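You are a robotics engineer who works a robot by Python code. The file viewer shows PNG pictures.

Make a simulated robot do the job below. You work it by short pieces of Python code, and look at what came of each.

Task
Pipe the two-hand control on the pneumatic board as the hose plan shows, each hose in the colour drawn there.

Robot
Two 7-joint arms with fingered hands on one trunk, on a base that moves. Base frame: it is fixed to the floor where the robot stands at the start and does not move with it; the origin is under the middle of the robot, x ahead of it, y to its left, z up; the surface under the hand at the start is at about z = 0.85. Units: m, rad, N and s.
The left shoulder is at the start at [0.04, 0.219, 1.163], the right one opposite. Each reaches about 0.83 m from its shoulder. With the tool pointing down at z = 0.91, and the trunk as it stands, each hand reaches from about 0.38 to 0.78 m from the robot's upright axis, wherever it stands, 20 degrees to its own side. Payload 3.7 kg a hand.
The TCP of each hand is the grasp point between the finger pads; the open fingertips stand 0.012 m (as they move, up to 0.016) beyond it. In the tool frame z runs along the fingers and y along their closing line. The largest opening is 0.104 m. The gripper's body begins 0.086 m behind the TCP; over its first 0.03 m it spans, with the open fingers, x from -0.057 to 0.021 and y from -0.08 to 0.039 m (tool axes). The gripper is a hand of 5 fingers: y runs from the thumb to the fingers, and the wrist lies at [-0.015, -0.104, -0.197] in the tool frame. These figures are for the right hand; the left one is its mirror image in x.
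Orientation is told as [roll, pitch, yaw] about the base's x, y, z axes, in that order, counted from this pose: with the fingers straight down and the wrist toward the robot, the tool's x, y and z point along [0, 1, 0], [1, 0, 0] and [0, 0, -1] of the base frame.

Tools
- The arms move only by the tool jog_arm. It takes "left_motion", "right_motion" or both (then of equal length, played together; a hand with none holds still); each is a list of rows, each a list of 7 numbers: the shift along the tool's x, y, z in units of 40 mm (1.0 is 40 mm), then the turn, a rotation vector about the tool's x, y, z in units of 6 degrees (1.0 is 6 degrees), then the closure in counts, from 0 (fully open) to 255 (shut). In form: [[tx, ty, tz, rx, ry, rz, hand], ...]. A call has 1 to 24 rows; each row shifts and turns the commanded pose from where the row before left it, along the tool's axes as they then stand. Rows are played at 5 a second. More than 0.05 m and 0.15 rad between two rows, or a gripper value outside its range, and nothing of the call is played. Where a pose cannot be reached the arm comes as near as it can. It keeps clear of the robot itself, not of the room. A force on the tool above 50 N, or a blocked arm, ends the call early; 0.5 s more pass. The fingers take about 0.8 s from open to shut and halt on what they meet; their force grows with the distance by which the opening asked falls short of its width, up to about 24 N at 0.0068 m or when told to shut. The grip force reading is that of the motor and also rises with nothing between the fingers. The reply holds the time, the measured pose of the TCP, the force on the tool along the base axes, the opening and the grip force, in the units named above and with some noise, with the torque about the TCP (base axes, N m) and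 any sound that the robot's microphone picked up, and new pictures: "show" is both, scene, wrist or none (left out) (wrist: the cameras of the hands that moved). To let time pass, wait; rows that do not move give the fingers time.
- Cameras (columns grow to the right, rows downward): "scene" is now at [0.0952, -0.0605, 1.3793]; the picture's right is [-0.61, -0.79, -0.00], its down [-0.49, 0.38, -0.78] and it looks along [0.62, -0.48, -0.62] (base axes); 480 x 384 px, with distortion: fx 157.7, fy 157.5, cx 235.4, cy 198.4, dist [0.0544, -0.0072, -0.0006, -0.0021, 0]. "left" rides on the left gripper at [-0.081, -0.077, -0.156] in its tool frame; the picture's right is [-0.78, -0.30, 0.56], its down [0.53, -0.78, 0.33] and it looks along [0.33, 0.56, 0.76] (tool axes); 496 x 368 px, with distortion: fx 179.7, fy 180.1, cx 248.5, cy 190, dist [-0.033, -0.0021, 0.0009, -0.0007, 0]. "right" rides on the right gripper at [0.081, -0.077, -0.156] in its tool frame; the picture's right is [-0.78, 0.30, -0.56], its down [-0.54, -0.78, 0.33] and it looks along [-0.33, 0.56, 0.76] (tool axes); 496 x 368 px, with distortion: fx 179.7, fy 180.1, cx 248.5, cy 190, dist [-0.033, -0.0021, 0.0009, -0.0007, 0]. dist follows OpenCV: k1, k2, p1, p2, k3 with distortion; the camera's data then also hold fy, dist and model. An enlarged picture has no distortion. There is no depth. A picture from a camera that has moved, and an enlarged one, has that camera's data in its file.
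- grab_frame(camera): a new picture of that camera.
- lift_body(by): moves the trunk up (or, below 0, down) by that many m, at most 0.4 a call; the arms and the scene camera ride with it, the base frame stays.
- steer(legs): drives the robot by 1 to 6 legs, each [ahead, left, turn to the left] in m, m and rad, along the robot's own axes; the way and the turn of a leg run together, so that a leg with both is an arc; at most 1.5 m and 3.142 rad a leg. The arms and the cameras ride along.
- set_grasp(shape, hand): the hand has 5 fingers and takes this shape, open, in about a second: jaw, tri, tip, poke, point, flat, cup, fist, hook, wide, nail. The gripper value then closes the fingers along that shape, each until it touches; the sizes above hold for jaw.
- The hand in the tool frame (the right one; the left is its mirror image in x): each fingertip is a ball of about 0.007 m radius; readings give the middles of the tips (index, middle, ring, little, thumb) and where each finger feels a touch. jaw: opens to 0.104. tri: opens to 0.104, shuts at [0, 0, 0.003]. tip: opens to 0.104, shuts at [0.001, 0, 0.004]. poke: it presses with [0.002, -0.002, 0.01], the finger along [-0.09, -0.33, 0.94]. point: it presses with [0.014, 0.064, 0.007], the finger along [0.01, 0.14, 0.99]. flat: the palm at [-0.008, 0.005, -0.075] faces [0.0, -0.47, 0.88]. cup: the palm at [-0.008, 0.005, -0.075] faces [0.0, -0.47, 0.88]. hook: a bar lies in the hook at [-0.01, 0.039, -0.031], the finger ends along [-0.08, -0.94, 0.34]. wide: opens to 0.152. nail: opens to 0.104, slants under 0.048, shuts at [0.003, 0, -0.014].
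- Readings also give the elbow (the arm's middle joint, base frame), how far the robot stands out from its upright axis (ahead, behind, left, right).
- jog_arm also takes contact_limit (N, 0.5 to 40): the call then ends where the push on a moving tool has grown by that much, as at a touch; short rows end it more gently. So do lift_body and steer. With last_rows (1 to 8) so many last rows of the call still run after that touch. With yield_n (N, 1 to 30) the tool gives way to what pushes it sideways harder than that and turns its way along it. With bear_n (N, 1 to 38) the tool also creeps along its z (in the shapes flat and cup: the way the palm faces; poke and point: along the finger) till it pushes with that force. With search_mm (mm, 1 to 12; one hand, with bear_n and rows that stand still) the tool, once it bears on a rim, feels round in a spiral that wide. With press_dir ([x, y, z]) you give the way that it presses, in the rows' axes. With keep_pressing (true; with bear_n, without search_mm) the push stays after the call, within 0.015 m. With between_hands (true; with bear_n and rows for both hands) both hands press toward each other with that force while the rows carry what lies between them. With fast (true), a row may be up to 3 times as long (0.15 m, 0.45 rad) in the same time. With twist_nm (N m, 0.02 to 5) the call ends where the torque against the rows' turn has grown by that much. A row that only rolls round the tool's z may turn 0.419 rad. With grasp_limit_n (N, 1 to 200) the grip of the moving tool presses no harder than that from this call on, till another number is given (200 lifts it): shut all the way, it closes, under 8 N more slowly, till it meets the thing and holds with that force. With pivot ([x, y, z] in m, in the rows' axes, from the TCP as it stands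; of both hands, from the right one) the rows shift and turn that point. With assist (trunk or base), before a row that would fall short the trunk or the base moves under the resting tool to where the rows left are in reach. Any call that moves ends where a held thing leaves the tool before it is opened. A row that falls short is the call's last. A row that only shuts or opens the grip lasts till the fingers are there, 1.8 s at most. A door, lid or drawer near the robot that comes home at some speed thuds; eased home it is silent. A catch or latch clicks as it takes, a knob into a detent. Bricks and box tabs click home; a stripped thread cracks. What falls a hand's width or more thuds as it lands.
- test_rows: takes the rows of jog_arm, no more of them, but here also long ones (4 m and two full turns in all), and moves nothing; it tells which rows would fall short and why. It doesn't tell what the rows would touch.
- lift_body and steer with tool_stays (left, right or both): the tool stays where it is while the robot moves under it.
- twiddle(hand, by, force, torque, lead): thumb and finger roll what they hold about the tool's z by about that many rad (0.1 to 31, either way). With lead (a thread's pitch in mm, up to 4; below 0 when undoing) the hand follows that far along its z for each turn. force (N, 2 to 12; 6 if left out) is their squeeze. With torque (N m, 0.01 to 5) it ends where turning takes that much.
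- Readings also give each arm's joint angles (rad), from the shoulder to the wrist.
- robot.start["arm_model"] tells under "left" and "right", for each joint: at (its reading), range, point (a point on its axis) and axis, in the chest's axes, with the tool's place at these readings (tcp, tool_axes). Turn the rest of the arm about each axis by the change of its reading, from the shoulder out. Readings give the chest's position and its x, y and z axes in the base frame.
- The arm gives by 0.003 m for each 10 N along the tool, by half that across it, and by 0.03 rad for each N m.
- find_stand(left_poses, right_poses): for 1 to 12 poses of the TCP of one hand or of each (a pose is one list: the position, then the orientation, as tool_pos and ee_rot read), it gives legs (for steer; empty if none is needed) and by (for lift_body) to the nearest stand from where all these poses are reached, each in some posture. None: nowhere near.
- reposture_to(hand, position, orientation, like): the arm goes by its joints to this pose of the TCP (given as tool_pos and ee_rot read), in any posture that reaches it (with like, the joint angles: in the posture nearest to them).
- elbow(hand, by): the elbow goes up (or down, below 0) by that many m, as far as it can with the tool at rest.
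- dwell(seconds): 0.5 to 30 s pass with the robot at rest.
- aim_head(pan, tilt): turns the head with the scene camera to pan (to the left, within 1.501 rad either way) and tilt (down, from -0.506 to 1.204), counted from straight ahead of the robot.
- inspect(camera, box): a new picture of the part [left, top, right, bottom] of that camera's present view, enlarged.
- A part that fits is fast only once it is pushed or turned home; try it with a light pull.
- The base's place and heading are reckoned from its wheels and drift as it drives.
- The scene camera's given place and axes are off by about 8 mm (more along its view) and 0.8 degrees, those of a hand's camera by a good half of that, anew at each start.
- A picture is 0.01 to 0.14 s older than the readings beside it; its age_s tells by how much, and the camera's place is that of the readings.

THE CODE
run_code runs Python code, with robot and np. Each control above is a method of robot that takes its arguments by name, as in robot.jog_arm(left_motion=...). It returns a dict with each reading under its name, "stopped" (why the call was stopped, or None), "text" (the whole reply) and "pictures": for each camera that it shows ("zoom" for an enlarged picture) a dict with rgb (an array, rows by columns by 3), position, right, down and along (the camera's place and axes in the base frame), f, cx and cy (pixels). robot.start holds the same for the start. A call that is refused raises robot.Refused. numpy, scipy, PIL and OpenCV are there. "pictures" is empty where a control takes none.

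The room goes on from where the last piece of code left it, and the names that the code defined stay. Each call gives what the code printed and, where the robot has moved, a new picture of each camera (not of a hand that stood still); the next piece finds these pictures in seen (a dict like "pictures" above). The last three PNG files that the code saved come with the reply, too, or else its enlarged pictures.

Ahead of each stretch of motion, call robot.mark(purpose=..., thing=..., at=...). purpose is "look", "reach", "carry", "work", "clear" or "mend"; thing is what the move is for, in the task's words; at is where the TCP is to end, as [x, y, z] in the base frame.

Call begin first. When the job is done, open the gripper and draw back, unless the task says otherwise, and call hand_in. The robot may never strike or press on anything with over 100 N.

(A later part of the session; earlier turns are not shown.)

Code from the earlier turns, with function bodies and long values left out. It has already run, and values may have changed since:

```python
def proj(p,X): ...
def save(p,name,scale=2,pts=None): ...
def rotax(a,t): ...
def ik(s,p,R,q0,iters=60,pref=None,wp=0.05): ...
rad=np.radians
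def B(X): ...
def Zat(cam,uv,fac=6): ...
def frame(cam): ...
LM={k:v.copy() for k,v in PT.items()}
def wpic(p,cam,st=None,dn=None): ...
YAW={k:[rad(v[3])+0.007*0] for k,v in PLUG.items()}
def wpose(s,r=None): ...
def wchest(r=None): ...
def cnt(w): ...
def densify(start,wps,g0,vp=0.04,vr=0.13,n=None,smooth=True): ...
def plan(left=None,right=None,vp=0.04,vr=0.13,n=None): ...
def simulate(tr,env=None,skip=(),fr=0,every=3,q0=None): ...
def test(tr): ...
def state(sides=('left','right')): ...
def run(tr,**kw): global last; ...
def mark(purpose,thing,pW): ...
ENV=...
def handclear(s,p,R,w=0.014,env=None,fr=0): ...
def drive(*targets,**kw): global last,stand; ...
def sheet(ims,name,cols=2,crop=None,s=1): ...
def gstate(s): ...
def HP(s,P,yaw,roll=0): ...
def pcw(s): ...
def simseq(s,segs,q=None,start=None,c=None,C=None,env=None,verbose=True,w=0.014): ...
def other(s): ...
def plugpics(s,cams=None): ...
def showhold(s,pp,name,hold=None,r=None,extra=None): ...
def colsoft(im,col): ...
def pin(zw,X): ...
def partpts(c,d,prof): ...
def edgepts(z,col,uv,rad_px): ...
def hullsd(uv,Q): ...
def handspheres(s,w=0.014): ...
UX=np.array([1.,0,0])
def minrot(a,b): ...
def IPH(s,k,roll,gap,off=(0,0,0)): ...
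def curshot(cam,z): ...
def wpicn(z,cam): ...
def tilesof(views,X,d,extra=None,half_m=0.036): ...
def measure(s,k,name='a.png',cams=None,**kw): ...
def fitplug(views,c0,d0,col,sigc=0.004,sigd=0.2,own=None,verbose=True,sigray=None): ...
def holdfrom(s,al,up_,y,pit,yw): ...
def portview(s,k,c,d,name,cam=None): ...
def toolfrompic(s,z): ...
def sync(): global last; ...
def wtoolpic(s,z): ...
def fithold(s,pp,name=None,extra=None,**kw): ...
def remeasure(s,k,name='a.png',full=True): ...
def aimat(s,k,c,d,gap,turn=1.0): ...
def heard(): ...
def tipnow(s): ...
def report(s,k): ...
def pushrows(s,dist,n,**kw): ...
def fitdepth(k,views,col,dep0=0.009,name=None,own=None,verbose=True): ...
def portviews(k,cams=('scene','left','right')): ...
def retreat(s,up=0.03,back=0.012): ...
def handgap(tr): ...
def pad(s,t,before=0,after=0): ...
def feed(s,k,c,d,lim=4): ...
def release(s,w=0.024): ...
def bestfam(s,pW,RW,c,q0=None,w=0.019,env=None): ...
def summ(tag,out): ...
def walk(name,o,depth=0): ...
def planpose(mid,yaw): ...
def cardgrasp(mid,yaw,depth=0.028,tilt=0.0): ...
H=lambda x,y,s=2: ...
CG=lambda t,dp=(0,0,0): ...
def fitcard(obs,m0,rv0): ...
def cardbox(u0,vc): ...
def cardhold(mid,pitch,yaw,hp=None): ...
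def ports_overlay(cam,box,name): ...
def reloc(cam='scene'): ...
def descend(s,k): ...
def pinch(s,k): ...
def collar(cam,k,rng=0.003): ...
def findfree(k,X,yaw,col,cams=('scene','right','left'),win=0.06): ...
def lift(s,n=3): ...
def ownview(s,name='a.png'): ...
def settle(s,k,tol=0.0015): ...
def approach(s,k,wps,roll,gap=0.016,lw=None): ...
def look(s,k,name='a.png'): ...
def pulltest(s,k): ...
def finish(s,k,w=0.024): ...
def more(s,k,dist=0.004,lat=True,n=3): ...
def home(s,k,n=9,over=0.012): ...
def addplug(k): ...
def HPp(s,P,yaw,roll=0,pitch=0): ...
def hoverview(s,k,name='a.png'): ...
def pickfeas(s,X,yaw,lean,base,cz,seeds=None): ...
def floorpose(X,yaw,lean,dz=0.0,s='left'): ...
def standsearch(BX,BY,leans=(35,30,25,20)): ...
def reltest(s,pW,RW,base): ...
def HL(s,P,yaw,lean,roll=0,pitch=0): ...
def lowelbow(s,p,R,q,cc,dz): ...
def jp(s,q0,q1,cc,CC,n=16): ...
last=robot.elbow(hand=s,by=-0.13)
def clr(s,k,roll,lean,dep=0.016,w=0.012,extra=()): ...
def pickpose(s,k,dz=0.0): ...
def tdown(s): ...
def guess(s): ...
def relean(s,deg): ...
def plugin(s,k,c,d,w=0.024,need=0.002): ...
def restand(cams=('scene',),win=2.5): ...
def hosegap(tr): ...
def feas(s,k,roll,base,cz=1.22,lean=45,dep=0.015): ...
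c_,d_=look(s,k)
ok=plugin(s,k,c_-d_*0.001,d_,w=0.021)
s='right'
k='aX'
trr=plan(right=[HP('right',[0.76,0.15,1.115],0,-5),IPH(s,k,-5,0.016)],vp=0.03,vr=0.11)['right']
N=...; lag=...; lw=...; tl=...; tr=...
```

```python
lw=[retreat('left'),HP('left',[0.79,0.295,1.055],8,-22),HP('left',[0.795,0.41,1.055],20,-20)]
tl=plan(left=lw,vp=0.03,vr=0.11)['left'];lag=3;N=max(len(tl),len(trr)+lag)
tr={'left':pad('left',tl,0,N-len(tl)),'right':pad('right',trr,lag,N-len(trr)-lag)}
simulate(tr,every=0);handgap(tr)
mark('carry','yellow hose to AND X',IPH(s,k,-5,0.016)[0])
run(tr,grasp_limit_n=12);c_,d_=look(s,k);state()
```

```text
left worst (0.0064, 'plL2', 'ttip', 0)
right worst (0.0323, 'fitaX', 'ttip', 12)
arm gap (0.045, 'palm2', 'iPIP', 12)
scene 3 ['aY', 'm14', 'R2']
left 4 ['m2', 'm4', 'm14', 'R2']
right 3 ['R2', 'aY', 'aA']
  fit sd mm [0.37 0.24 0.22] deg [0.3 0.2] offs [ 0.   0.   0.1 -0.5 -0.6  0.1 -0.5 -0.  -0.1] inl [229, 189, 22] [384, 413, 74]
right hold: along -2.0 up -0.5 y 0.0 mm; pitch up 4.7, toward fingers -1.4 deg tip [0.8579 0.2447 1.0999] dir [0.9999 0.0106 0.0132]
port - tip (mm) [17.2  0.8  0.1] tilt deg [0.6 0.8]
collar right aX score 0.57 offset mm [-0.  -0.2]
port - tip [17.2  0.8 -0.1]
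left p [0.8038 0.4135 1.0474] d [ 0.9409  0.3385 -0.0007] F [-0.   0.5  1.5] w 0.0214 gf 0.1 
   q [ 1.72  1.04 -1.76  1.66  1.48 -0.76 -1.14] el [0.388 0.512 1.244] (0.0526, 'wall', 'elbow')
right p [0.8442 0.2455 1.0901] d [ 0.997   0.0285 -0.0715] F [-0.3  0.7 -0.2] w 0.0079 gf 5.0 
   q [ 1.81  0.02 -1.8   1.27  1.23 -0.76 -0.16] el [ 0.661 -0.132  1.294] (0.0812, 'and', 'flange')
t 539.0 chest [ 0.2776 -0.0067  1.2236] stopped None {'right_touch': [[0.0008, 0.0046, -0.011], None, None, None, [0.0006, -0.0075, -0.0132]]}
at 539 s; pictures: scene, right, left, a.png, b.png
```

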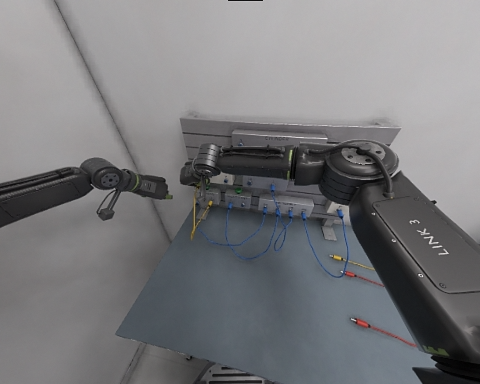

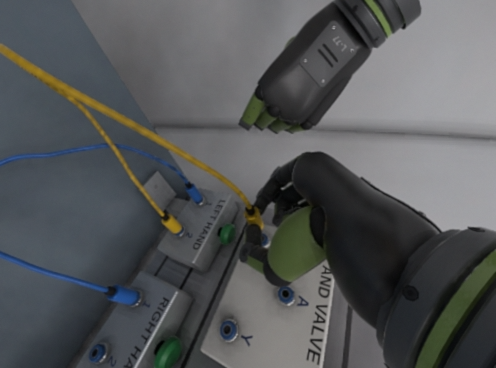

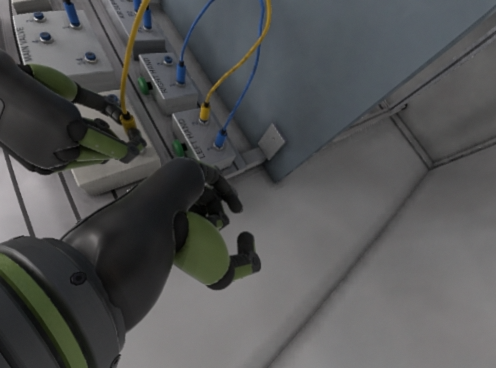

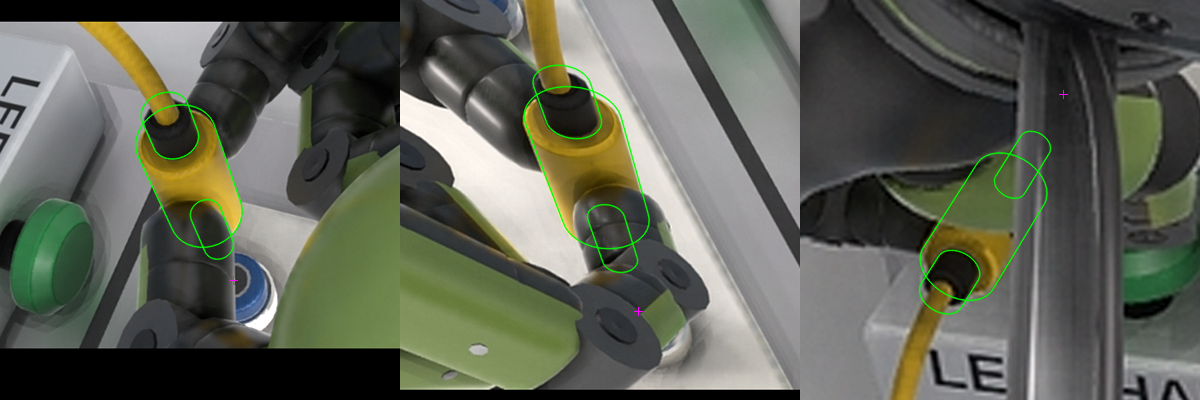

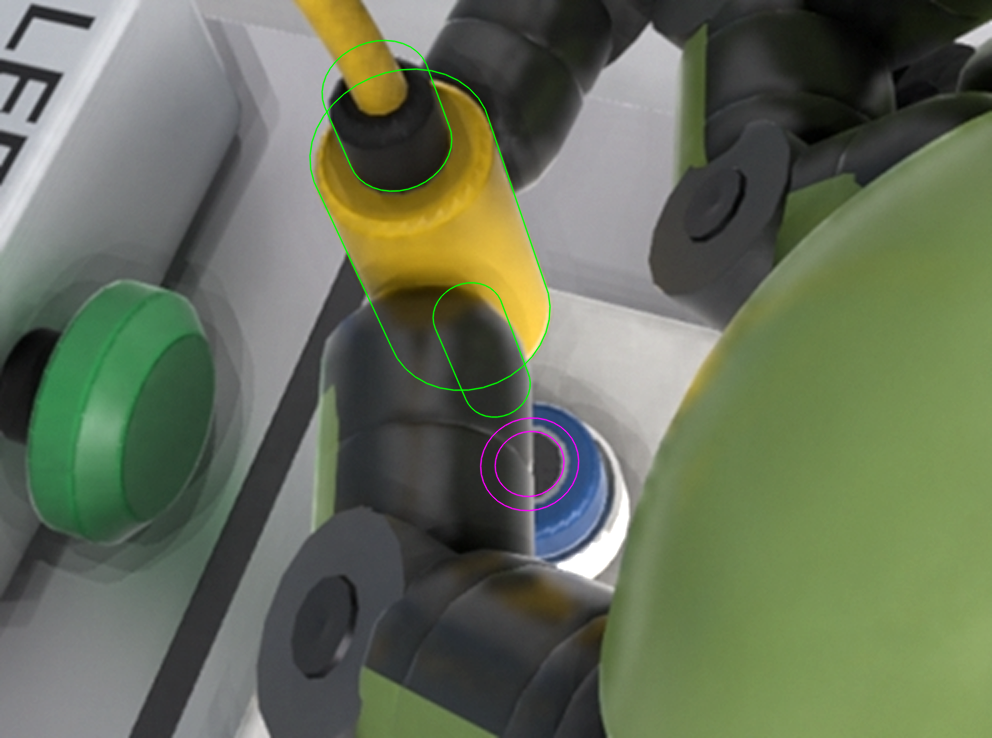

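```python
ok=plugin(s,k,c_,d_,w=0.024);print(ok);ownview(s)
```

```text
clearance at home (0.0008, 'and', 'lPIP')
STOPPED stopped in row 9 (right hand): the force on the tool changed by as much as was asked; the commanded pose now lies on the row's line, as far along as the tool got
t 541.4 depth 3.9 lat [1. 2.] F [-0.4 -1.1  0.1] gf 11.0 [] stopped in row 9 (right hand): the force on the tool changed by as much as was asked; the commanded pose now lies on the row's line, as far along as the tool got
NOT IN
False
at 541 s; pictures: scene, right, a.png
```

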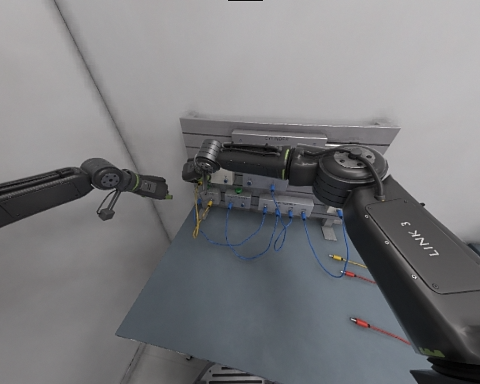

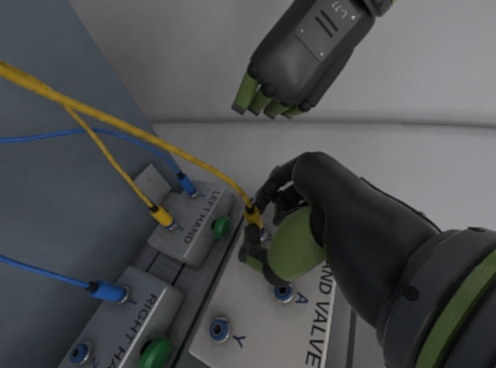

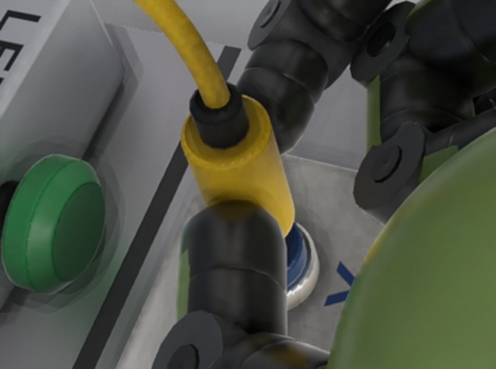

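```python
c_,d_=look(s,k);report(s,k);fitdepth(k,portviews(k),'y',name='c.png')
```

```text
scene 3 ['aY', 'm14', 'R2']
left 6 ['m2', 'm4', 'm14', 'aA', 'aY', 'R2']
right 3 ['R2', 'aY', 'aA']
  fit sd mm [0.39 0.25 0.23] deg [0.4 0.2] offs [ 0.1  0.   0.1 -0.1 -0.9  0.1 -0.3  0.3 -0.1] inl [230, 162, 26] [380, 352, 76]
right hold: along -2.5 up -1.3 y 0.1 mm; pitch up 3.7, toward fingers -3.8 deg tip [0.8785 0.2449 1.1003] dir [ 0.9989 -0.0447 -0.0108]
port - tip (mm) [-3.4  0.5 -0.3] tilt deg [-2.6 -0.6]
collar right aX score 0.16 offset mm [-2.1  1.6]
port - tip [-3.4  0.5 -0.3]
t 541.4 depth 3.4 lat [-0.1  0.6] F [-0.4 -1.1  0.1] gf 11.0 [] stopped in row 9 (right hand): the force on the tool changed by as much as was asked; the commanded pose now lies on the row's line, as far along as the tool got
depth on axis mm 4.5
at 541 s; pictures: a.png, b.png, c.png
```

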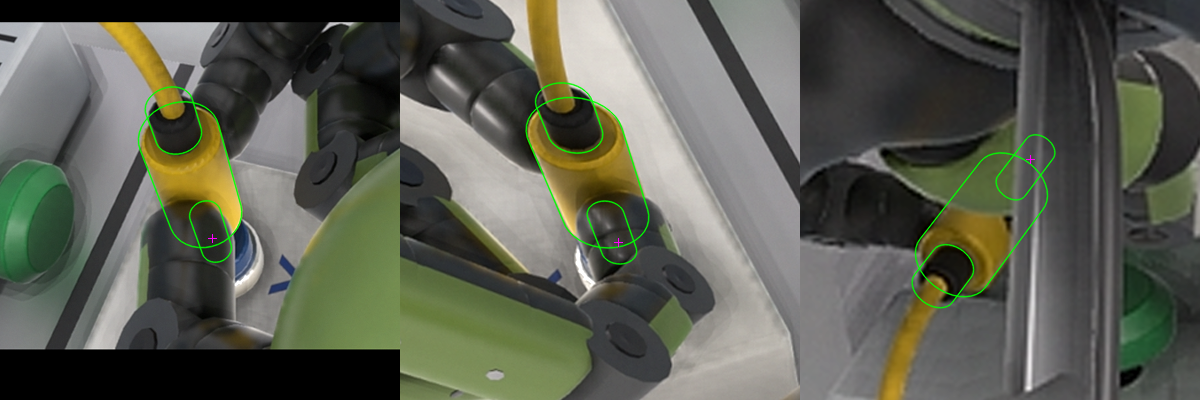

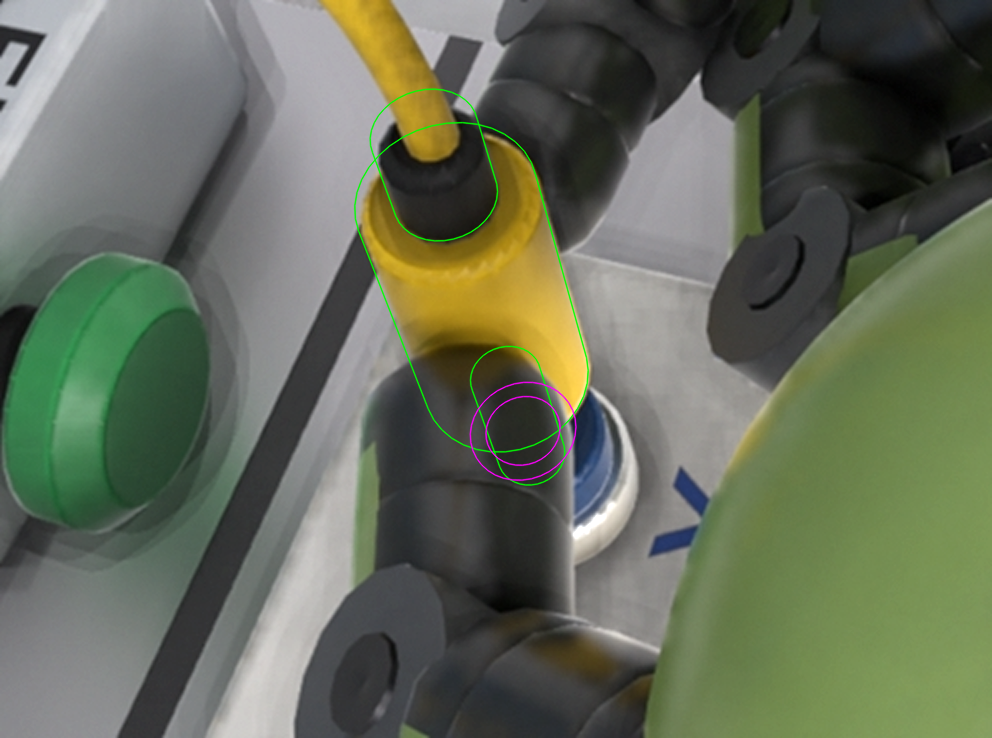

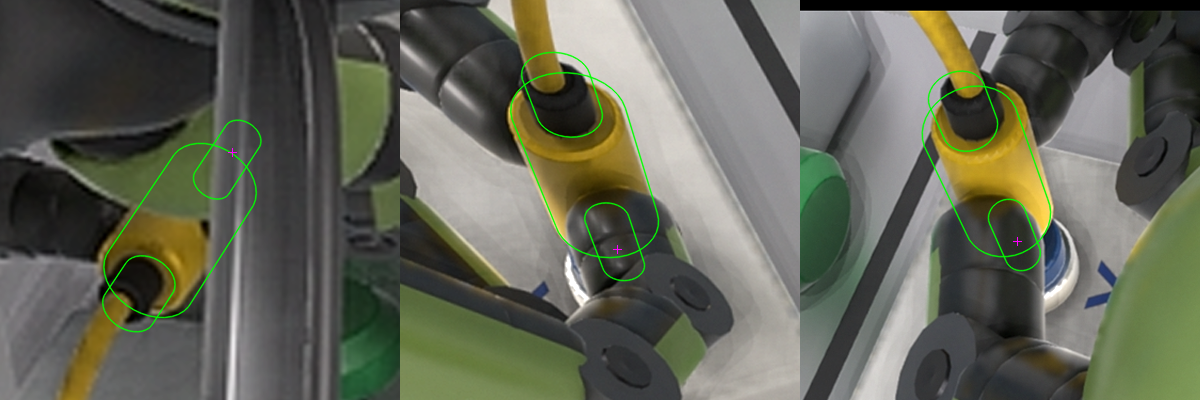

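```python
w=aimat(s,k,c_,d_,-0.0055)
run({s:densify(wpose(s),[w],255.,n=2)},contact_limit=6);report(s,k)
relean(s,6);report(s,k)
p,R=wpose(s);dep=(tipnow(s)-LM[k])[0];env={a:b for a,b in ENV.items() if a!='fit'+k}
print(handclear(s,p+UX*(0.017-dep),R,w=0.012,env=env,fr=9))
ok=finish(s,k,0.024);print(ok);ownview(s)
```

```text
t 542.4 depth 5.1 lat [0.4 1.2] F [-3.8 -0.6  0.1] gf 12.1 [] None
t 543.4 depth 4.3 lat [-0.2  0.8] F [-2.8 -1.6 -1.3] gf 11.9 [] None
(0.007, 'and', 'lDIP')
STOPPED stopped in row 9 (right hand): the force on the tool changed by as much as was asked; the commanded pose now lies on the row's line, as far along as the tool got
t 545.9 depth 15.4 lat [1.4 2.2] F [-4.7 -3.3  1.7] gf 24.5 ['heard: snap'] stopped in row 9 (right hand): the force on the tool changed by as much as was asked; the commanded pose now lies on the row's line, as far along as the tool got
t 547.3 depth 13.5 lat [-1.9  1.5] F [4.7 2.7 1.8] gf 23.9 [] None
548.4 right gf 0.1 w 0.0254 tips [0.0017, 0.0199, -0.0141] [0.0028, -0.02, -0.0141] touch [None, None, None, None, None]
True
at 548 s; pictures: scene, right, a.png
```

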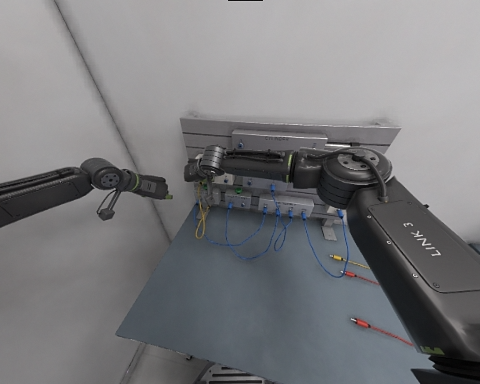

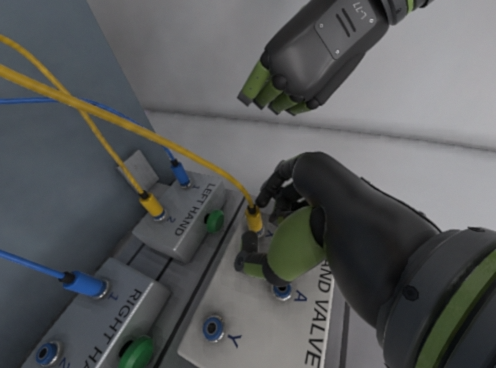

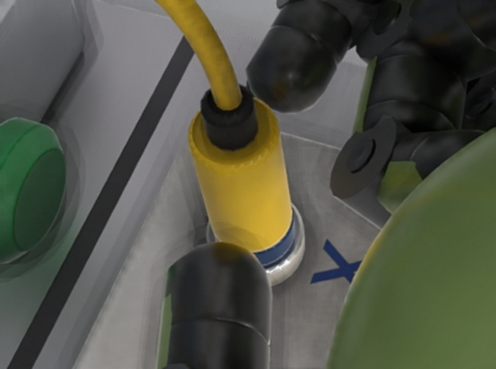

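```python
addplug('aX')
def REL(s,P,yaw,roll=0,base=None):
    if base is None: c,C=wchest();base=(c[0],c[1],np.degrees(np.arctan2(C[1,0],C[0,0])))
    Q=rotax([0,0,1],rad(base[2]));return HP(s,np.array([base[0],base[1],0])+Q@np.array(P,float),yaw+base[2],roll)
def both(wl,wr,lagl=0,lagr=0,vp=0.04,vr=0.13):
    tl=plan(left=wl,vp=vp,vr=vr)['left'];t2=plan(right=wr,vp=vp,vr=vr)['right'];N=max(len(tl)+lagl,len(t2)+lagr)
    tl=plan(left=wl,n=N-lagl)['left'];t2=plan(right=wr,n=N-lagr)['right']
    return {'left':pad('left',tl,lagl),'right':pad('right',t2,lagr)}
wr=[retreat('right'),HP('right',[0.78,0.14,1.17],-10,-5),REL('right',[0.43,-0.2,1.16],-55)]
wl=[HP('left',[0.73,0.36,1.13],35,-12),REL('left',[0.43,0.17,1.16],55)]
tr=both(wl,wr,lagl=3);simulate(tr,every=3);handgap(tr);test(tr)
for kk in ['Il','Ir','Gf','Gn','Hf','Hn','Fl','Fr','Jl','Jr']: print(kk,np.round(LM[kk],3),np.round(np.degrees(np.median(YAW[kk])),1))
for r in (-30,-20,-10,0): print(r,'L m2',clr('left','m2',r,45),'R tI',clr('right','tI',r,45,extra=('m2',)),'| R m2',clr('right','m2',r,45))
```

```text
left 0 [ 1.71  1.02 -1.77  1.65  1.47 -0.76 -1.14] el [0.39 0.51 1.24] e 0.0 (0.0531, 'wall', 'elbow')
  left 3 [ 1.74  1.05 -1.77  1.72  1.42 -0.78 -1.03] el [0.39 0.51 1.25] e 0.0 (0.0505, 'wall', 'elbow')
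  left 6 [ 1.89  1.13 -1.71  2.05  1.2  -0.99 -0.44] el [0.36 0.52 1.27] e 0.0 (0.0426, 'wall', 'elbow')
  left 9 [ 1.92  0.98 -1.68  2.3   0.94 -1.34  0.26] el [0.4  0.5  1.29] e 0.0 (0.0611, 'wall', 'elbow')
  left 12 [ 1.96  0.76 -1.64  2.38  0.94 -1.67  0.69] el [0.45 0.47 1.31] e 0.0 (0.0988, 'wall', 'elbow')
left worst (0.0426, 'wall', 'elbow', 6)
  right 0 [ 1.79  0.03 -1.78  1.23  1.17 -0.72 -0.24] el [ 0.67 -0.14  1.29] e 0.0 (0.0089, 'plaX', 'ttip')
  right 3 [ 1.95  0.21 -1.76  1.64  1.07 -0.97  0.13] el [ 0.66 -0.2   1.34] e 0.0 (0.0621, 'fitaA', 'itip')
  right 6 [ 2.05  0.43 -1.78  2.    1.02 -1.2   0.42] el [ 0.65 -0.27  1.36] e 0.0 (0.0873, 'fitcA', 'lPIP')
  right 9 [ 2.11  0.68 -1.82  2.27  0.98 -1.39  0.62] el [ 0.62 -0.34  1.35] e 0.0 (0.0861, 'rem1', 'itip')
  right 12 [ 2.15  0.88 -1.86  2.41  0.96 -1.5   0.68] el [ 0.59 -0.4   1.34] e 0.0 (0.1057, 'rem1', 'iDIP')
right worst (0.0089, 'plaX', 'ttip', 0)
arm gap (0.053, 'palm2', 'iPIP', 0)
every row is in reach
left fingertips at the last pose, as now bent (base frame): [[0.695, 0.065, 1.16], [0.668, 0.065, 1.191], [0.669, 0.072, 1.209], [0.67, 0.076, 1.222], [0.665, 0.087, 1.161]]
right fingertips at the last pose, as now bent (base frame): [[0.688, -0.281, 1.161], [0.658, -0.278, 1.194], [0.658, -0.284, 1.213], [0.66, -0.288, 1.225], [0.654, -0.303, 1.16]]
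Il [ 0.733 -0.334  0.858] 80.9
Ir [ 0.667 -0.767  0.858] -100.2
Gf [ 0.945 -0.505  0.858] 3.1
Gn [ 0.506 -0.506  0.858] 177.1
Hf [ 0.911 -0.574  0.858] -0.7
Hn [ 0.472 -0.573  0.858] 181.3
Fl [ 0.792 -0.305  0.858] 81.3
Fr [ 0.794 -0.742  0.858] -86.0
Jl [ 0.59  -0.315  0.858] 82.8
Jr [ 0.537 -0.75   0.858] -96.3
-30 L m2 (0.0134, 'main', 'lDIP') R tI (0.0121, 'thr', 'lDIP') | R m2 (0.0106, 'main', 'lPIP')
-20 L m2 (0.0145, 'main', 'rPIP') R tI (0.0133, 'thr', 'lDIP') | R m2 (0.0122, 'main', 'lPIP')
-10 L m2 (0.013, 'main', 'rPIP') R tI (0.0132, 'thr', 'rPIP') | R m2 (0.0127, 'main', 'rPIP')
0 L m2 (0.0127, 'main', 'rPIP') R tI (0.0124, 'fittO', 'tIP') | R m2 (0.0127, 'main', 'rPIP')
at 548 s; pictures: scene
```

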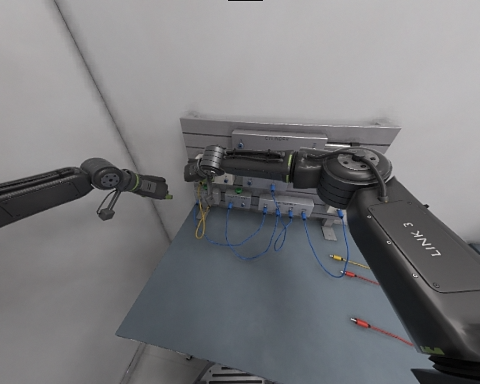

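```python
wl=[HP('left',[0.745,0.335,1.14],40,-12),REL('left',[0.43,0.17,1.16],55)]
tr=both(wl,wr,lagl=3);simulate(tr,every=0);handgap(tr)
def endq(tr):
    c,C=wchest();out={}
    for s_,t in tr.items():
        q=np.array(last[s_+'_joint angles'])
        for p,R,g in t: q,e=ik(s_,C.T@(p-c),C.T@R,q)
        out[s_]=q
    return out
Q=endq(tr)
for base in [(0.25,-0.50,0),(0.22,-0.50,0),(0.22,-0.51,-8)]:
    print(base);c=np.array([base[0],base[1],1.22]);C=rotax([0,0,1],rad(base[2]))
    simseq('left',[[pickpose('left','Il',0.06),pickpose('left','Il',0.0)]],q=Q['left'],start=REL('left',[0.43,0.17,1.16],55,base=base),c=c,C=C)
    simseq('right',[[pickpose('right','Ir',0.06),pickpose('right','Ir',0.0)]],q=Q['right'],start=REL('right',[0.43,-0.2,1.16],-55,base=base),c=c,C=C)
```

```text
left worst (0.0512, 'wall', 'elbow', 4)
right worst (0.0089, 'plaX', 'ttip', 0)
arm gap (0.053, 'palm2', 'iPIP', 0)
(0.25, -0.5, 0)
  left n10 [ 1.34  0.37 -2.04  1.75  0.43 -1.69  1.25] el [ 0.58 -0.18  1.14] min|q6| 1.68 lim 0.15 dq 0.11 e 0.000 (-0.0, 'table', 'itip') (0.0361, 'table', 'cam')
  right n10 [ 1.42  0.56 -2.19  1.93  0.6  -1.8   1.56] el [ 0.56 -0.87  1.17] min|q6| 1.54 lim 0.09 dq 0.14 e 0.000 (-0.0, 'table', 'itip') (0.0361, 'table', 'cam')
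(0.22, -0.5, 0)
  left n10 [ 1.34  0.35 -2.02  1.65  0.44 -1.61  1.19] el [ 0.55 -0.19  1.14] min|q6| 1.61 lim 0.15 dq 0.13 e 0.000 (-0.0, 'table', 'itip') (0.0361, 'table', 'cam')
  right n10 [ 1.43  0.54 -2.17  1.83  0.61 -1.74  1.49] el [ 0.54 -0.86  1.17] min|q6| 1.54 lim 0.10 dq 0.13 e 0.000 (-0.0, 'table', 'itip') (0.0361, 'table', 'cam')
(0.22, -0.51, -8)
  left n10 [ 1.34  0.55 -2.04  1.78  0.42 -1.66  1.26] el [ 0.58 -0.18  1.15] min|q6| 1.66 lim 0.14 dq 0.11 e 0.000 (-0.0, 'table', 'itip') (0.0361, 'table', 'cam')
  right n10 [ 1.42  0.34 -2.14  1.71  0.62 -1.7   1.42] el [ 0.51 -0.86  1.17] min|q6| 1.54 lim 0.11 dq 0.13 e 0.000 (-0.0, 'table', 'itip') (0.0361, 'table', 'cam')
at 548 s; pictures: none, as the robot has not moved
```

```python
mark('clear','yellow hose at AND X',tr['right'][-1][0]);run(tr)
print('aX',end=' ');fitdepth('aX',portviews('aX'),'y',name='c.png');print('L2',end=' ');fitdepth('L2',portviews('L2'),'y',name='b.png')
mark('reach','red hose',LM['Il'])
drive((0.23,-0.50,0));sync();restand(cams=('scene','left'))
```

```text
aX depth on axis mm 12.5
L2 depth on axis mm 11.5
legs [[-0.1   -0.485 -0.21 ]]
at [ 0.2321 -0.5113  1.2266] 0.010566014168602101 None
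scene 5 ['aA', 'cA', 'm4', 'cB', 'tO']
left 7 ['cA', 'aA', 'aY', 'tO', 'm4', 'm14', 'R2']
stand [ 0.233 -0.5    1.227] new obs 12
at 555 s; pictures: scene, right, left, c.png, b.png
```

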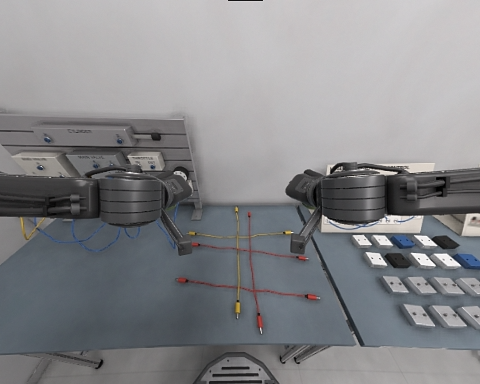

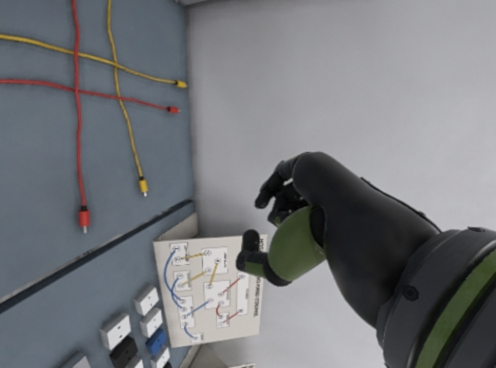

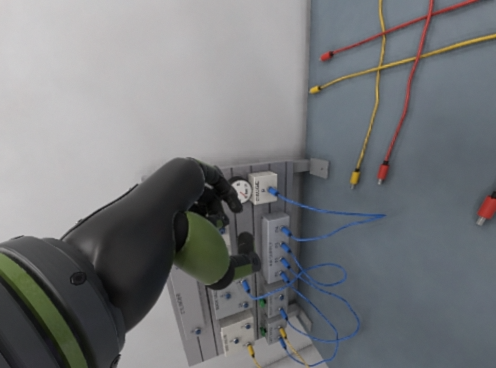

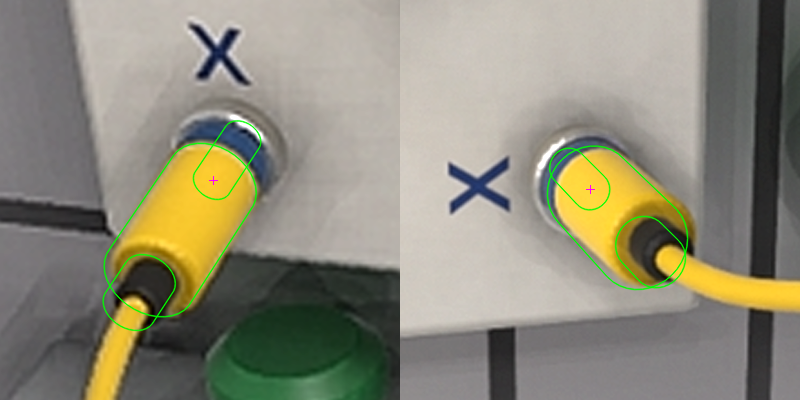

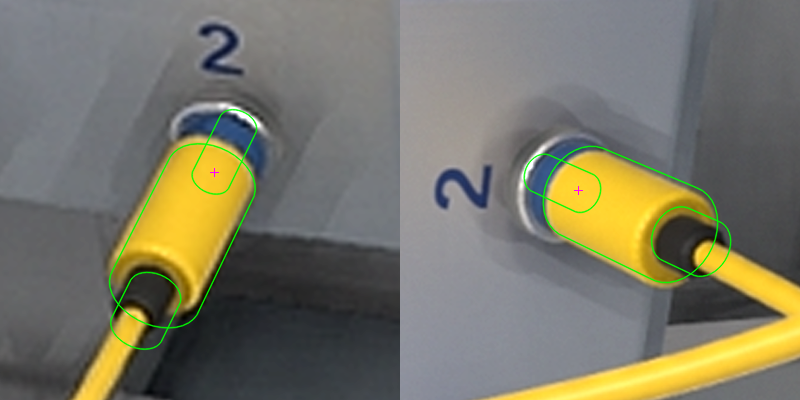

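```python
findfree('Il',LM['Il'],np.median(YAW['Il']),'r',cams=('left','scene'),win=0.025)
findfree('Ir',LM['Ir'],np.median(YAW['Ir']),'r',cams=('right','scene'),win=0.025)
fw=wpic(frame('scene'),'scene');save(Zat('scene',proj(fw,[0.72,-0.55,0.86]),3),'a.png',2)
```

```text
left [ 0.7345 -0.3307  0.8576] 84.1 rms 0.17 size 0.2
scene [ 0.7354 -0.3297  0.8576] 83.9 rms 0.32 size 0.04
Il2 [ 0.7349 -0.3302  0.8576] [84.1019 83.9109]
right [ 0.6714 -0.7639  0.8577] -100.7 rms 0.2 size 0.17
scene [ 0.6717 -0.7635  0.8577] -100.5 rms 0.19 size 0.06
Ir2 [ 0.6716 -0.7637  0.8577] [-100.7457 -100.5486]
at 555 s; pictures: r_loc.png, s_loc.png, a.png
```

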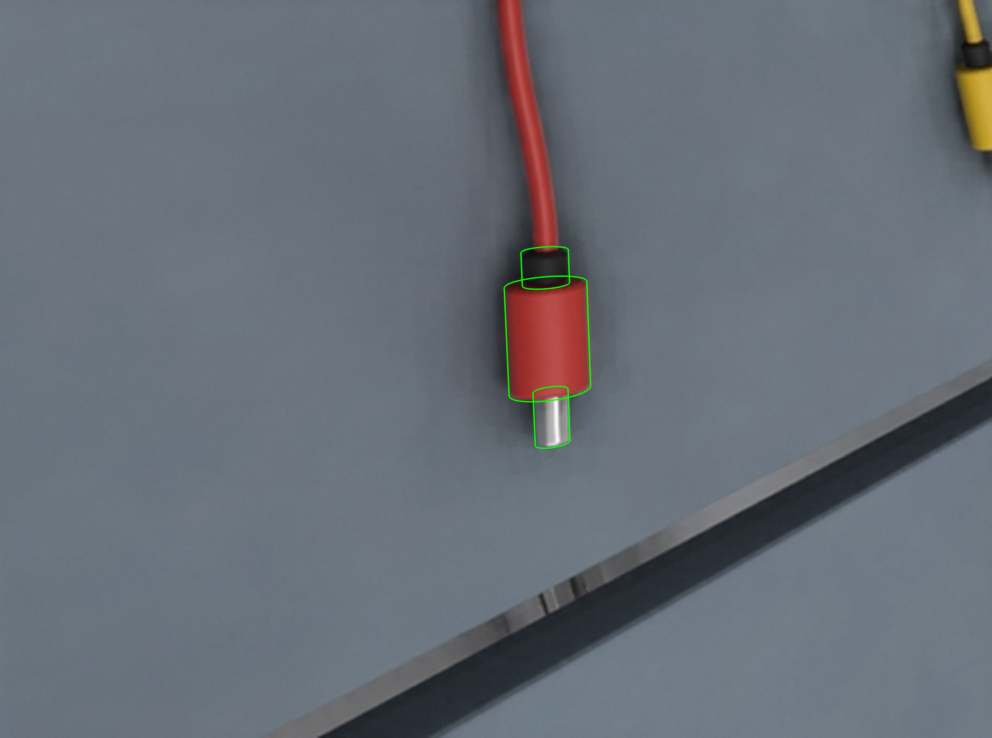

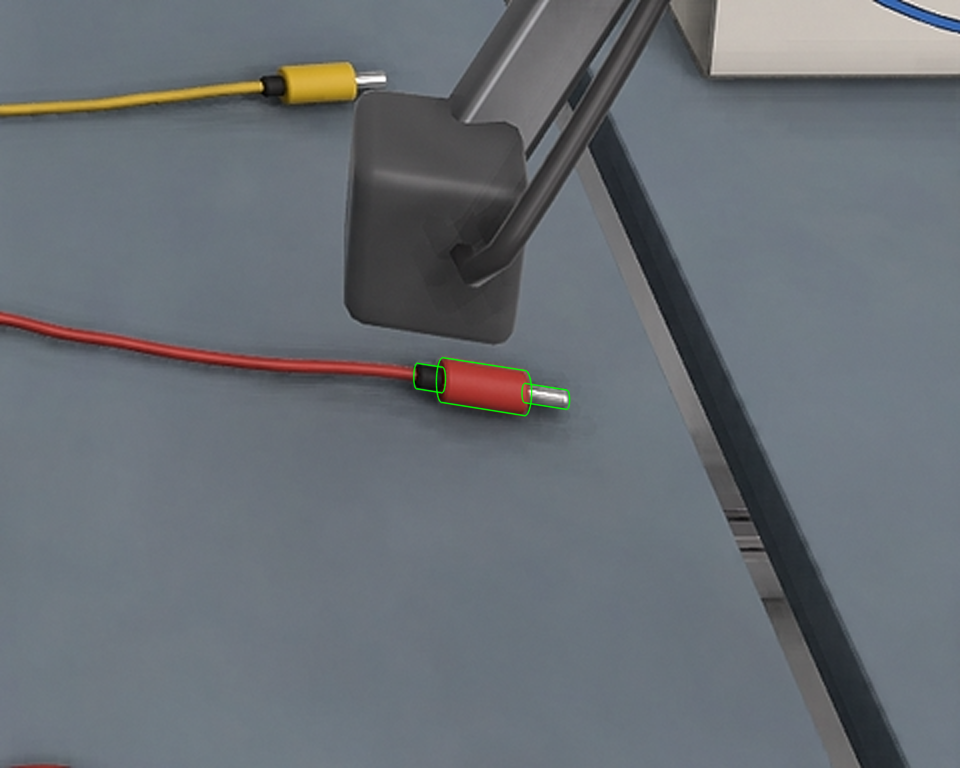

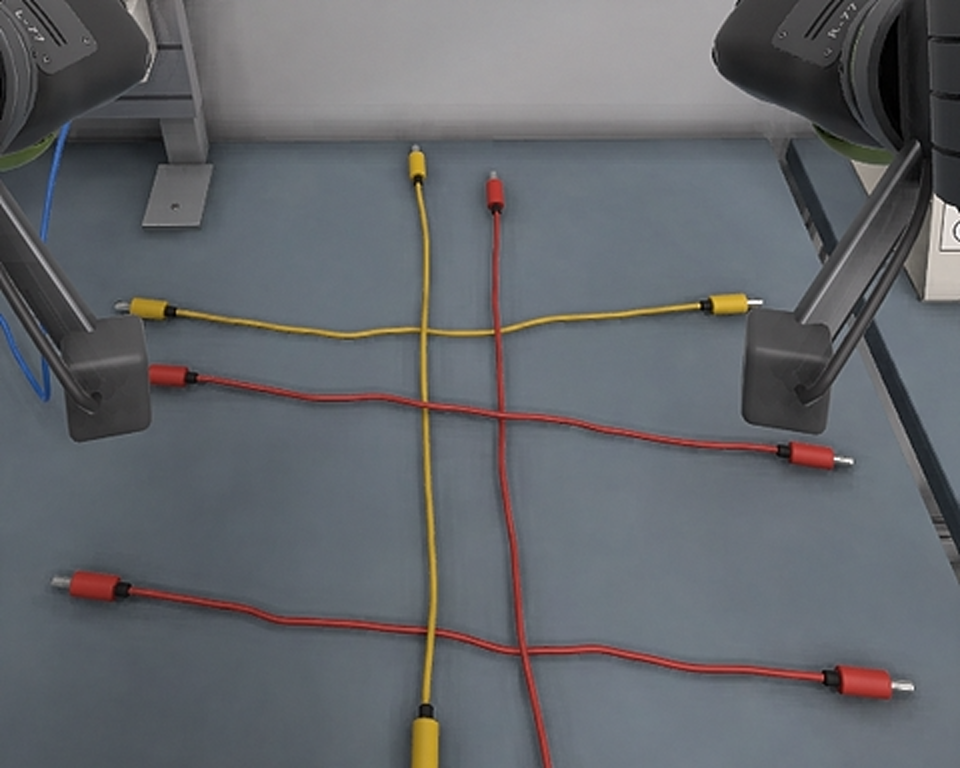

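```python
def hover2(kl,kr,wl=(),wr=(),go=True):
    tr=plan(left=list(wl)+[pickpose('left',kl,0.06),pickpose('left',kl,0.008)],right=list(wr)+[pickpose('right',kr,0.06),pickpose('right',kr,0.008)])
    for s_ in tr: tr[s_]=[(p,R,cnt(0.024)) for p,R,g in tr[s_]]
    simulate(tr,every=0);handgap(tr);return tr
tr=hover2('Il2','Ir2');test(tr)
```

```text
left worst (0.008, 'table', 'itip', 9)
right worst (0.008, 'table', 'itip', 9)
arm gap (0.058, 'cam', 'cam', 7)
every row is in reach
left fingertips at the last pose, as now bent (base frame): [[0.631, -0.517, 0.865], [0.606, -0.525, 0.896], [0.605, -0.518, 0.914], [0.605, -0.514, 0.927], [0.596, -0.505, 0.866]]
right fingertips at the last pose, as now bent (base frame): [[0.474, -0.925, 0.866], [0.459, -0.901, 0.897], [0.454, -0.904, 0.915], [0.452, -0.907, 0.927], [0.438, -0.908, 0.867]]
at 555 s; pictures: scene
```

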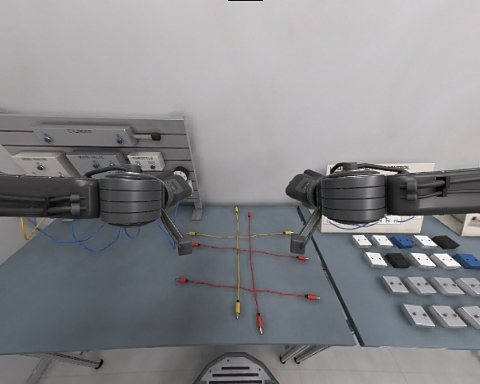

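```python
mark('reach','red hose (both plugs)',pickpose('left','Il2')[0])
run(tr,grasp_limit_n=10);settle('left','Il2');settle('right','Ir2');hoverview('left','Il2','a.png');hoverview('right','Ir2','b.png');state()
```

```text
hover error mm [ 0.6 -1.5  0.1]
hover error mm [-0.3 -2.6 -0.2]
left p [ 0.7363 -0.3189  0.8574] d [0.1049 0.9945 0.0015] F [ 0.2  0.  -0.2] w 0.0232 gf 0.0 
   q [ 1.32  0.37 -1.99  1.67  0.44 -1.67  1.2 ] el [ 0.562 -0.181  1.144] (0.0436, 'table', 'cam')
right p [ 0.671  -0.771   0.8577] d [-0.1843 -0.9829  0.0015] F [0.  0.8 0.3] w 0.0243 gf 0.1 
   q [ 1.42  0.53 -2.15  1.86  0.61 -1.79  1.51] el [ 0.551 -0.862  1.175] (0.0457, 'table', 'cam')
t 558.4 chest [ 0.2332 -0.5003  1.2274] stopped None {}
at 558 s; pictures: scene, right, left, a.png, b.png
```

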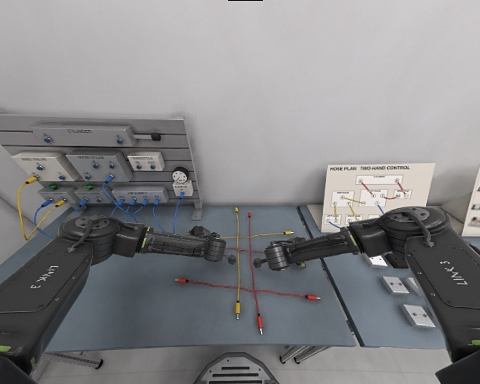

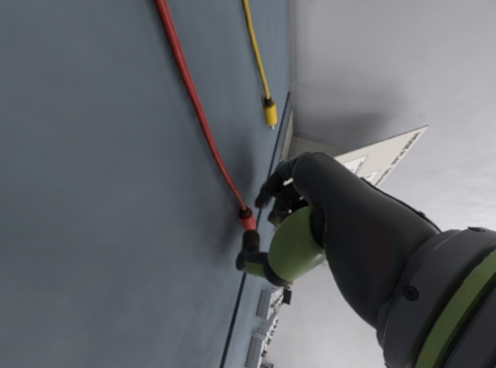

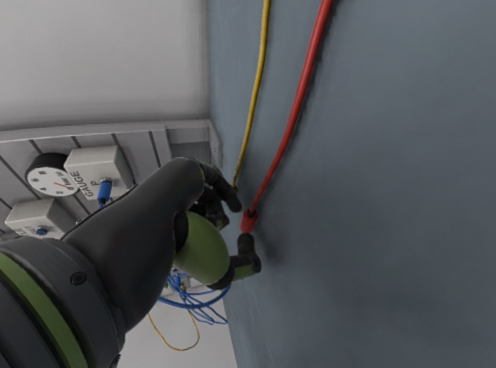

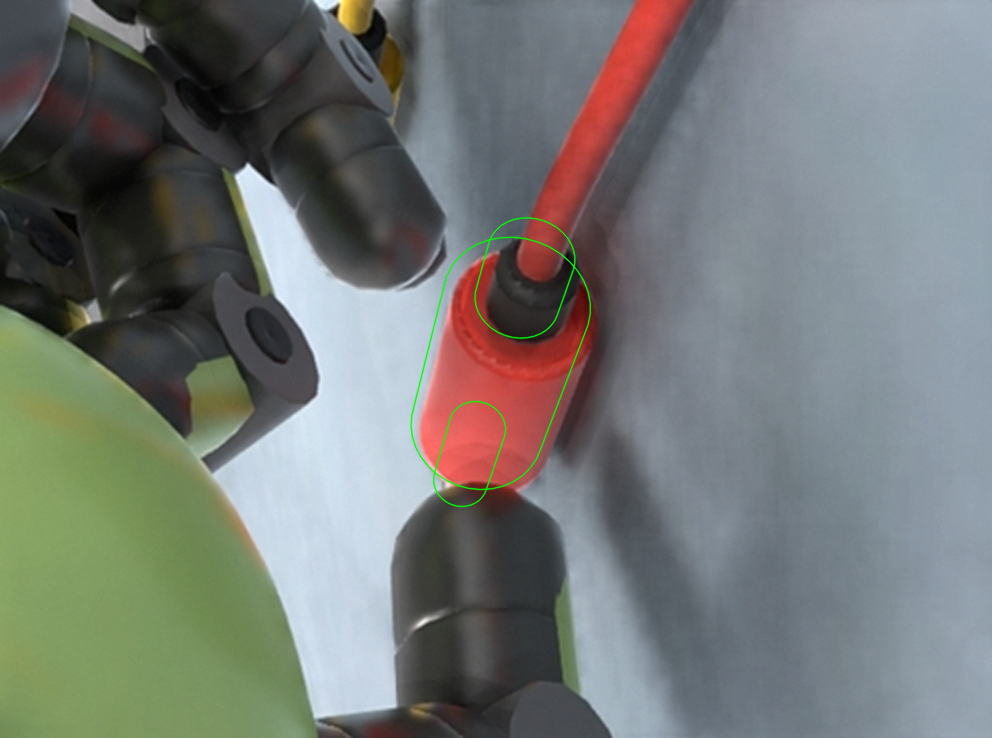

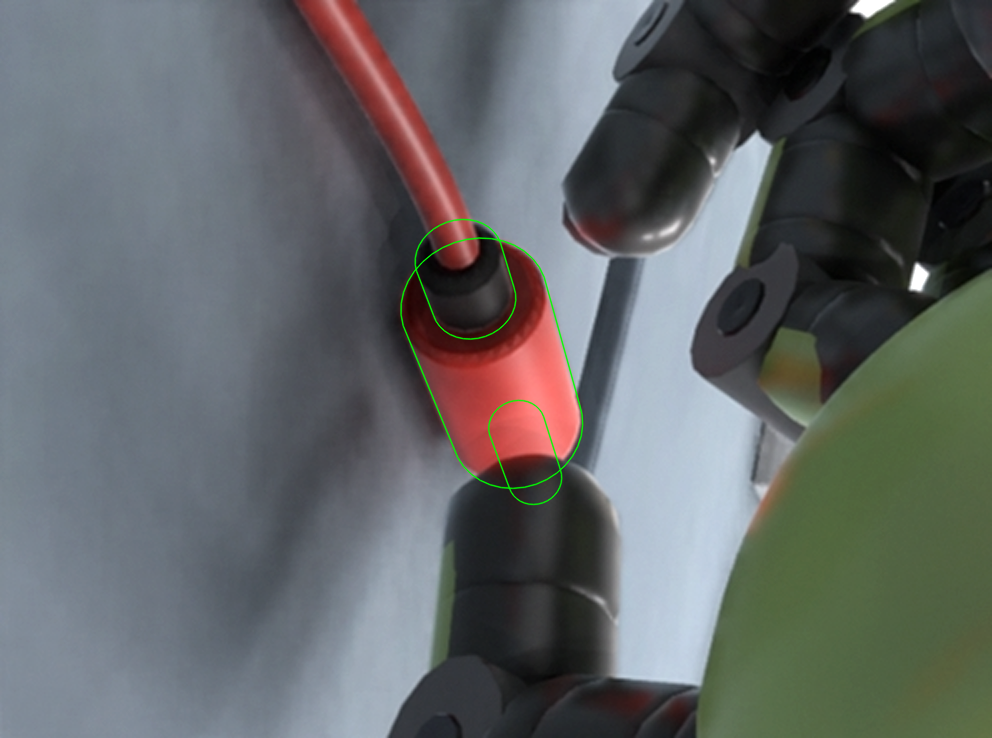

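```python
def pick2(kl,kr,thing):
    descend('left',kl);pinch('left',kl);descend('right',kr);pinch('right',kr)
    mark('carry',thing,pcw('left')+[0,0,0.016])
    t={}
    for s_ in ('left','right'):
        p,R=wpose(s_);inw=(pcw(other(s_))-pcw(s_));inw[2]=0;inw/=np.linalg.norm(inw)
        t[s_]=[(p+[0,0,0.008*(i+1)]+inw*0.001*(i+1),R,255.) for i in range(2)]
    run(t,grasp_limit_n=12)
    for s_ in t: gstate(s_);guess(s_)
    sheet([Zat(s_,proj(wpic(frame(s_),s_),pcw(s_)))['rgb'] for s_ in t],'a.png')
pick2('Il2','Ir2','red hose')
```

```text
STOPPED stopped in row 4 (left hand): the force on the tool changed by as much as was asked; the commanded pose now lies on the row's line, as far along as the tool got
z of pinch 0.8578271140372555 F [1.2 0.6 0.7]
560.9 left gf 6.1 w 0.0105 tips [-0.0035, 0.0115, -0.0133] [-0.001, -0.0145, -0.0158] touch [[-0.0051, 0.0064, -0.0087], None, None, None, [-0.003, -0.0082, -0.0145]]
STOPPED stopped in row 4 (right hand): the force on the tool changed by as much as was asked; the commanded pose now lies on the row's line, as far along as the tool got
z of pinch 0.8587340750007026 F [-0.8 -0.6  1.7]
563.4 right gf 10.0 w 0.0111 tips [0.0032, 0.0105, -0.0136] [0.0037, -0.0141, -0.0161] touch [[0.0044, 0.006, -0.0096], None, None, None, [0.0029, -0.0081, -0.0155]]
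564.4 left gf 5.4 w 0.009 tips [-0.0028, 0.0109, -0.0127] [-0.0034, -0.0146, -0.0152] touch [[-0.0026, 0.0061, -0.0121], None, None, None, [-0.002, -0.0086, -0.0128]]
564.4 right gf 5.5 w 0.0089 tips [0.0029, 0.0116, -0.0127] [0.0028, -0.0135, -0.0153] touch [[0.0016, 0.0055, -0.0115], None, None, None, [0.0019, -0.0076, -0.0145]]
at 564 s; pictures: scene, right, left, a.png
```

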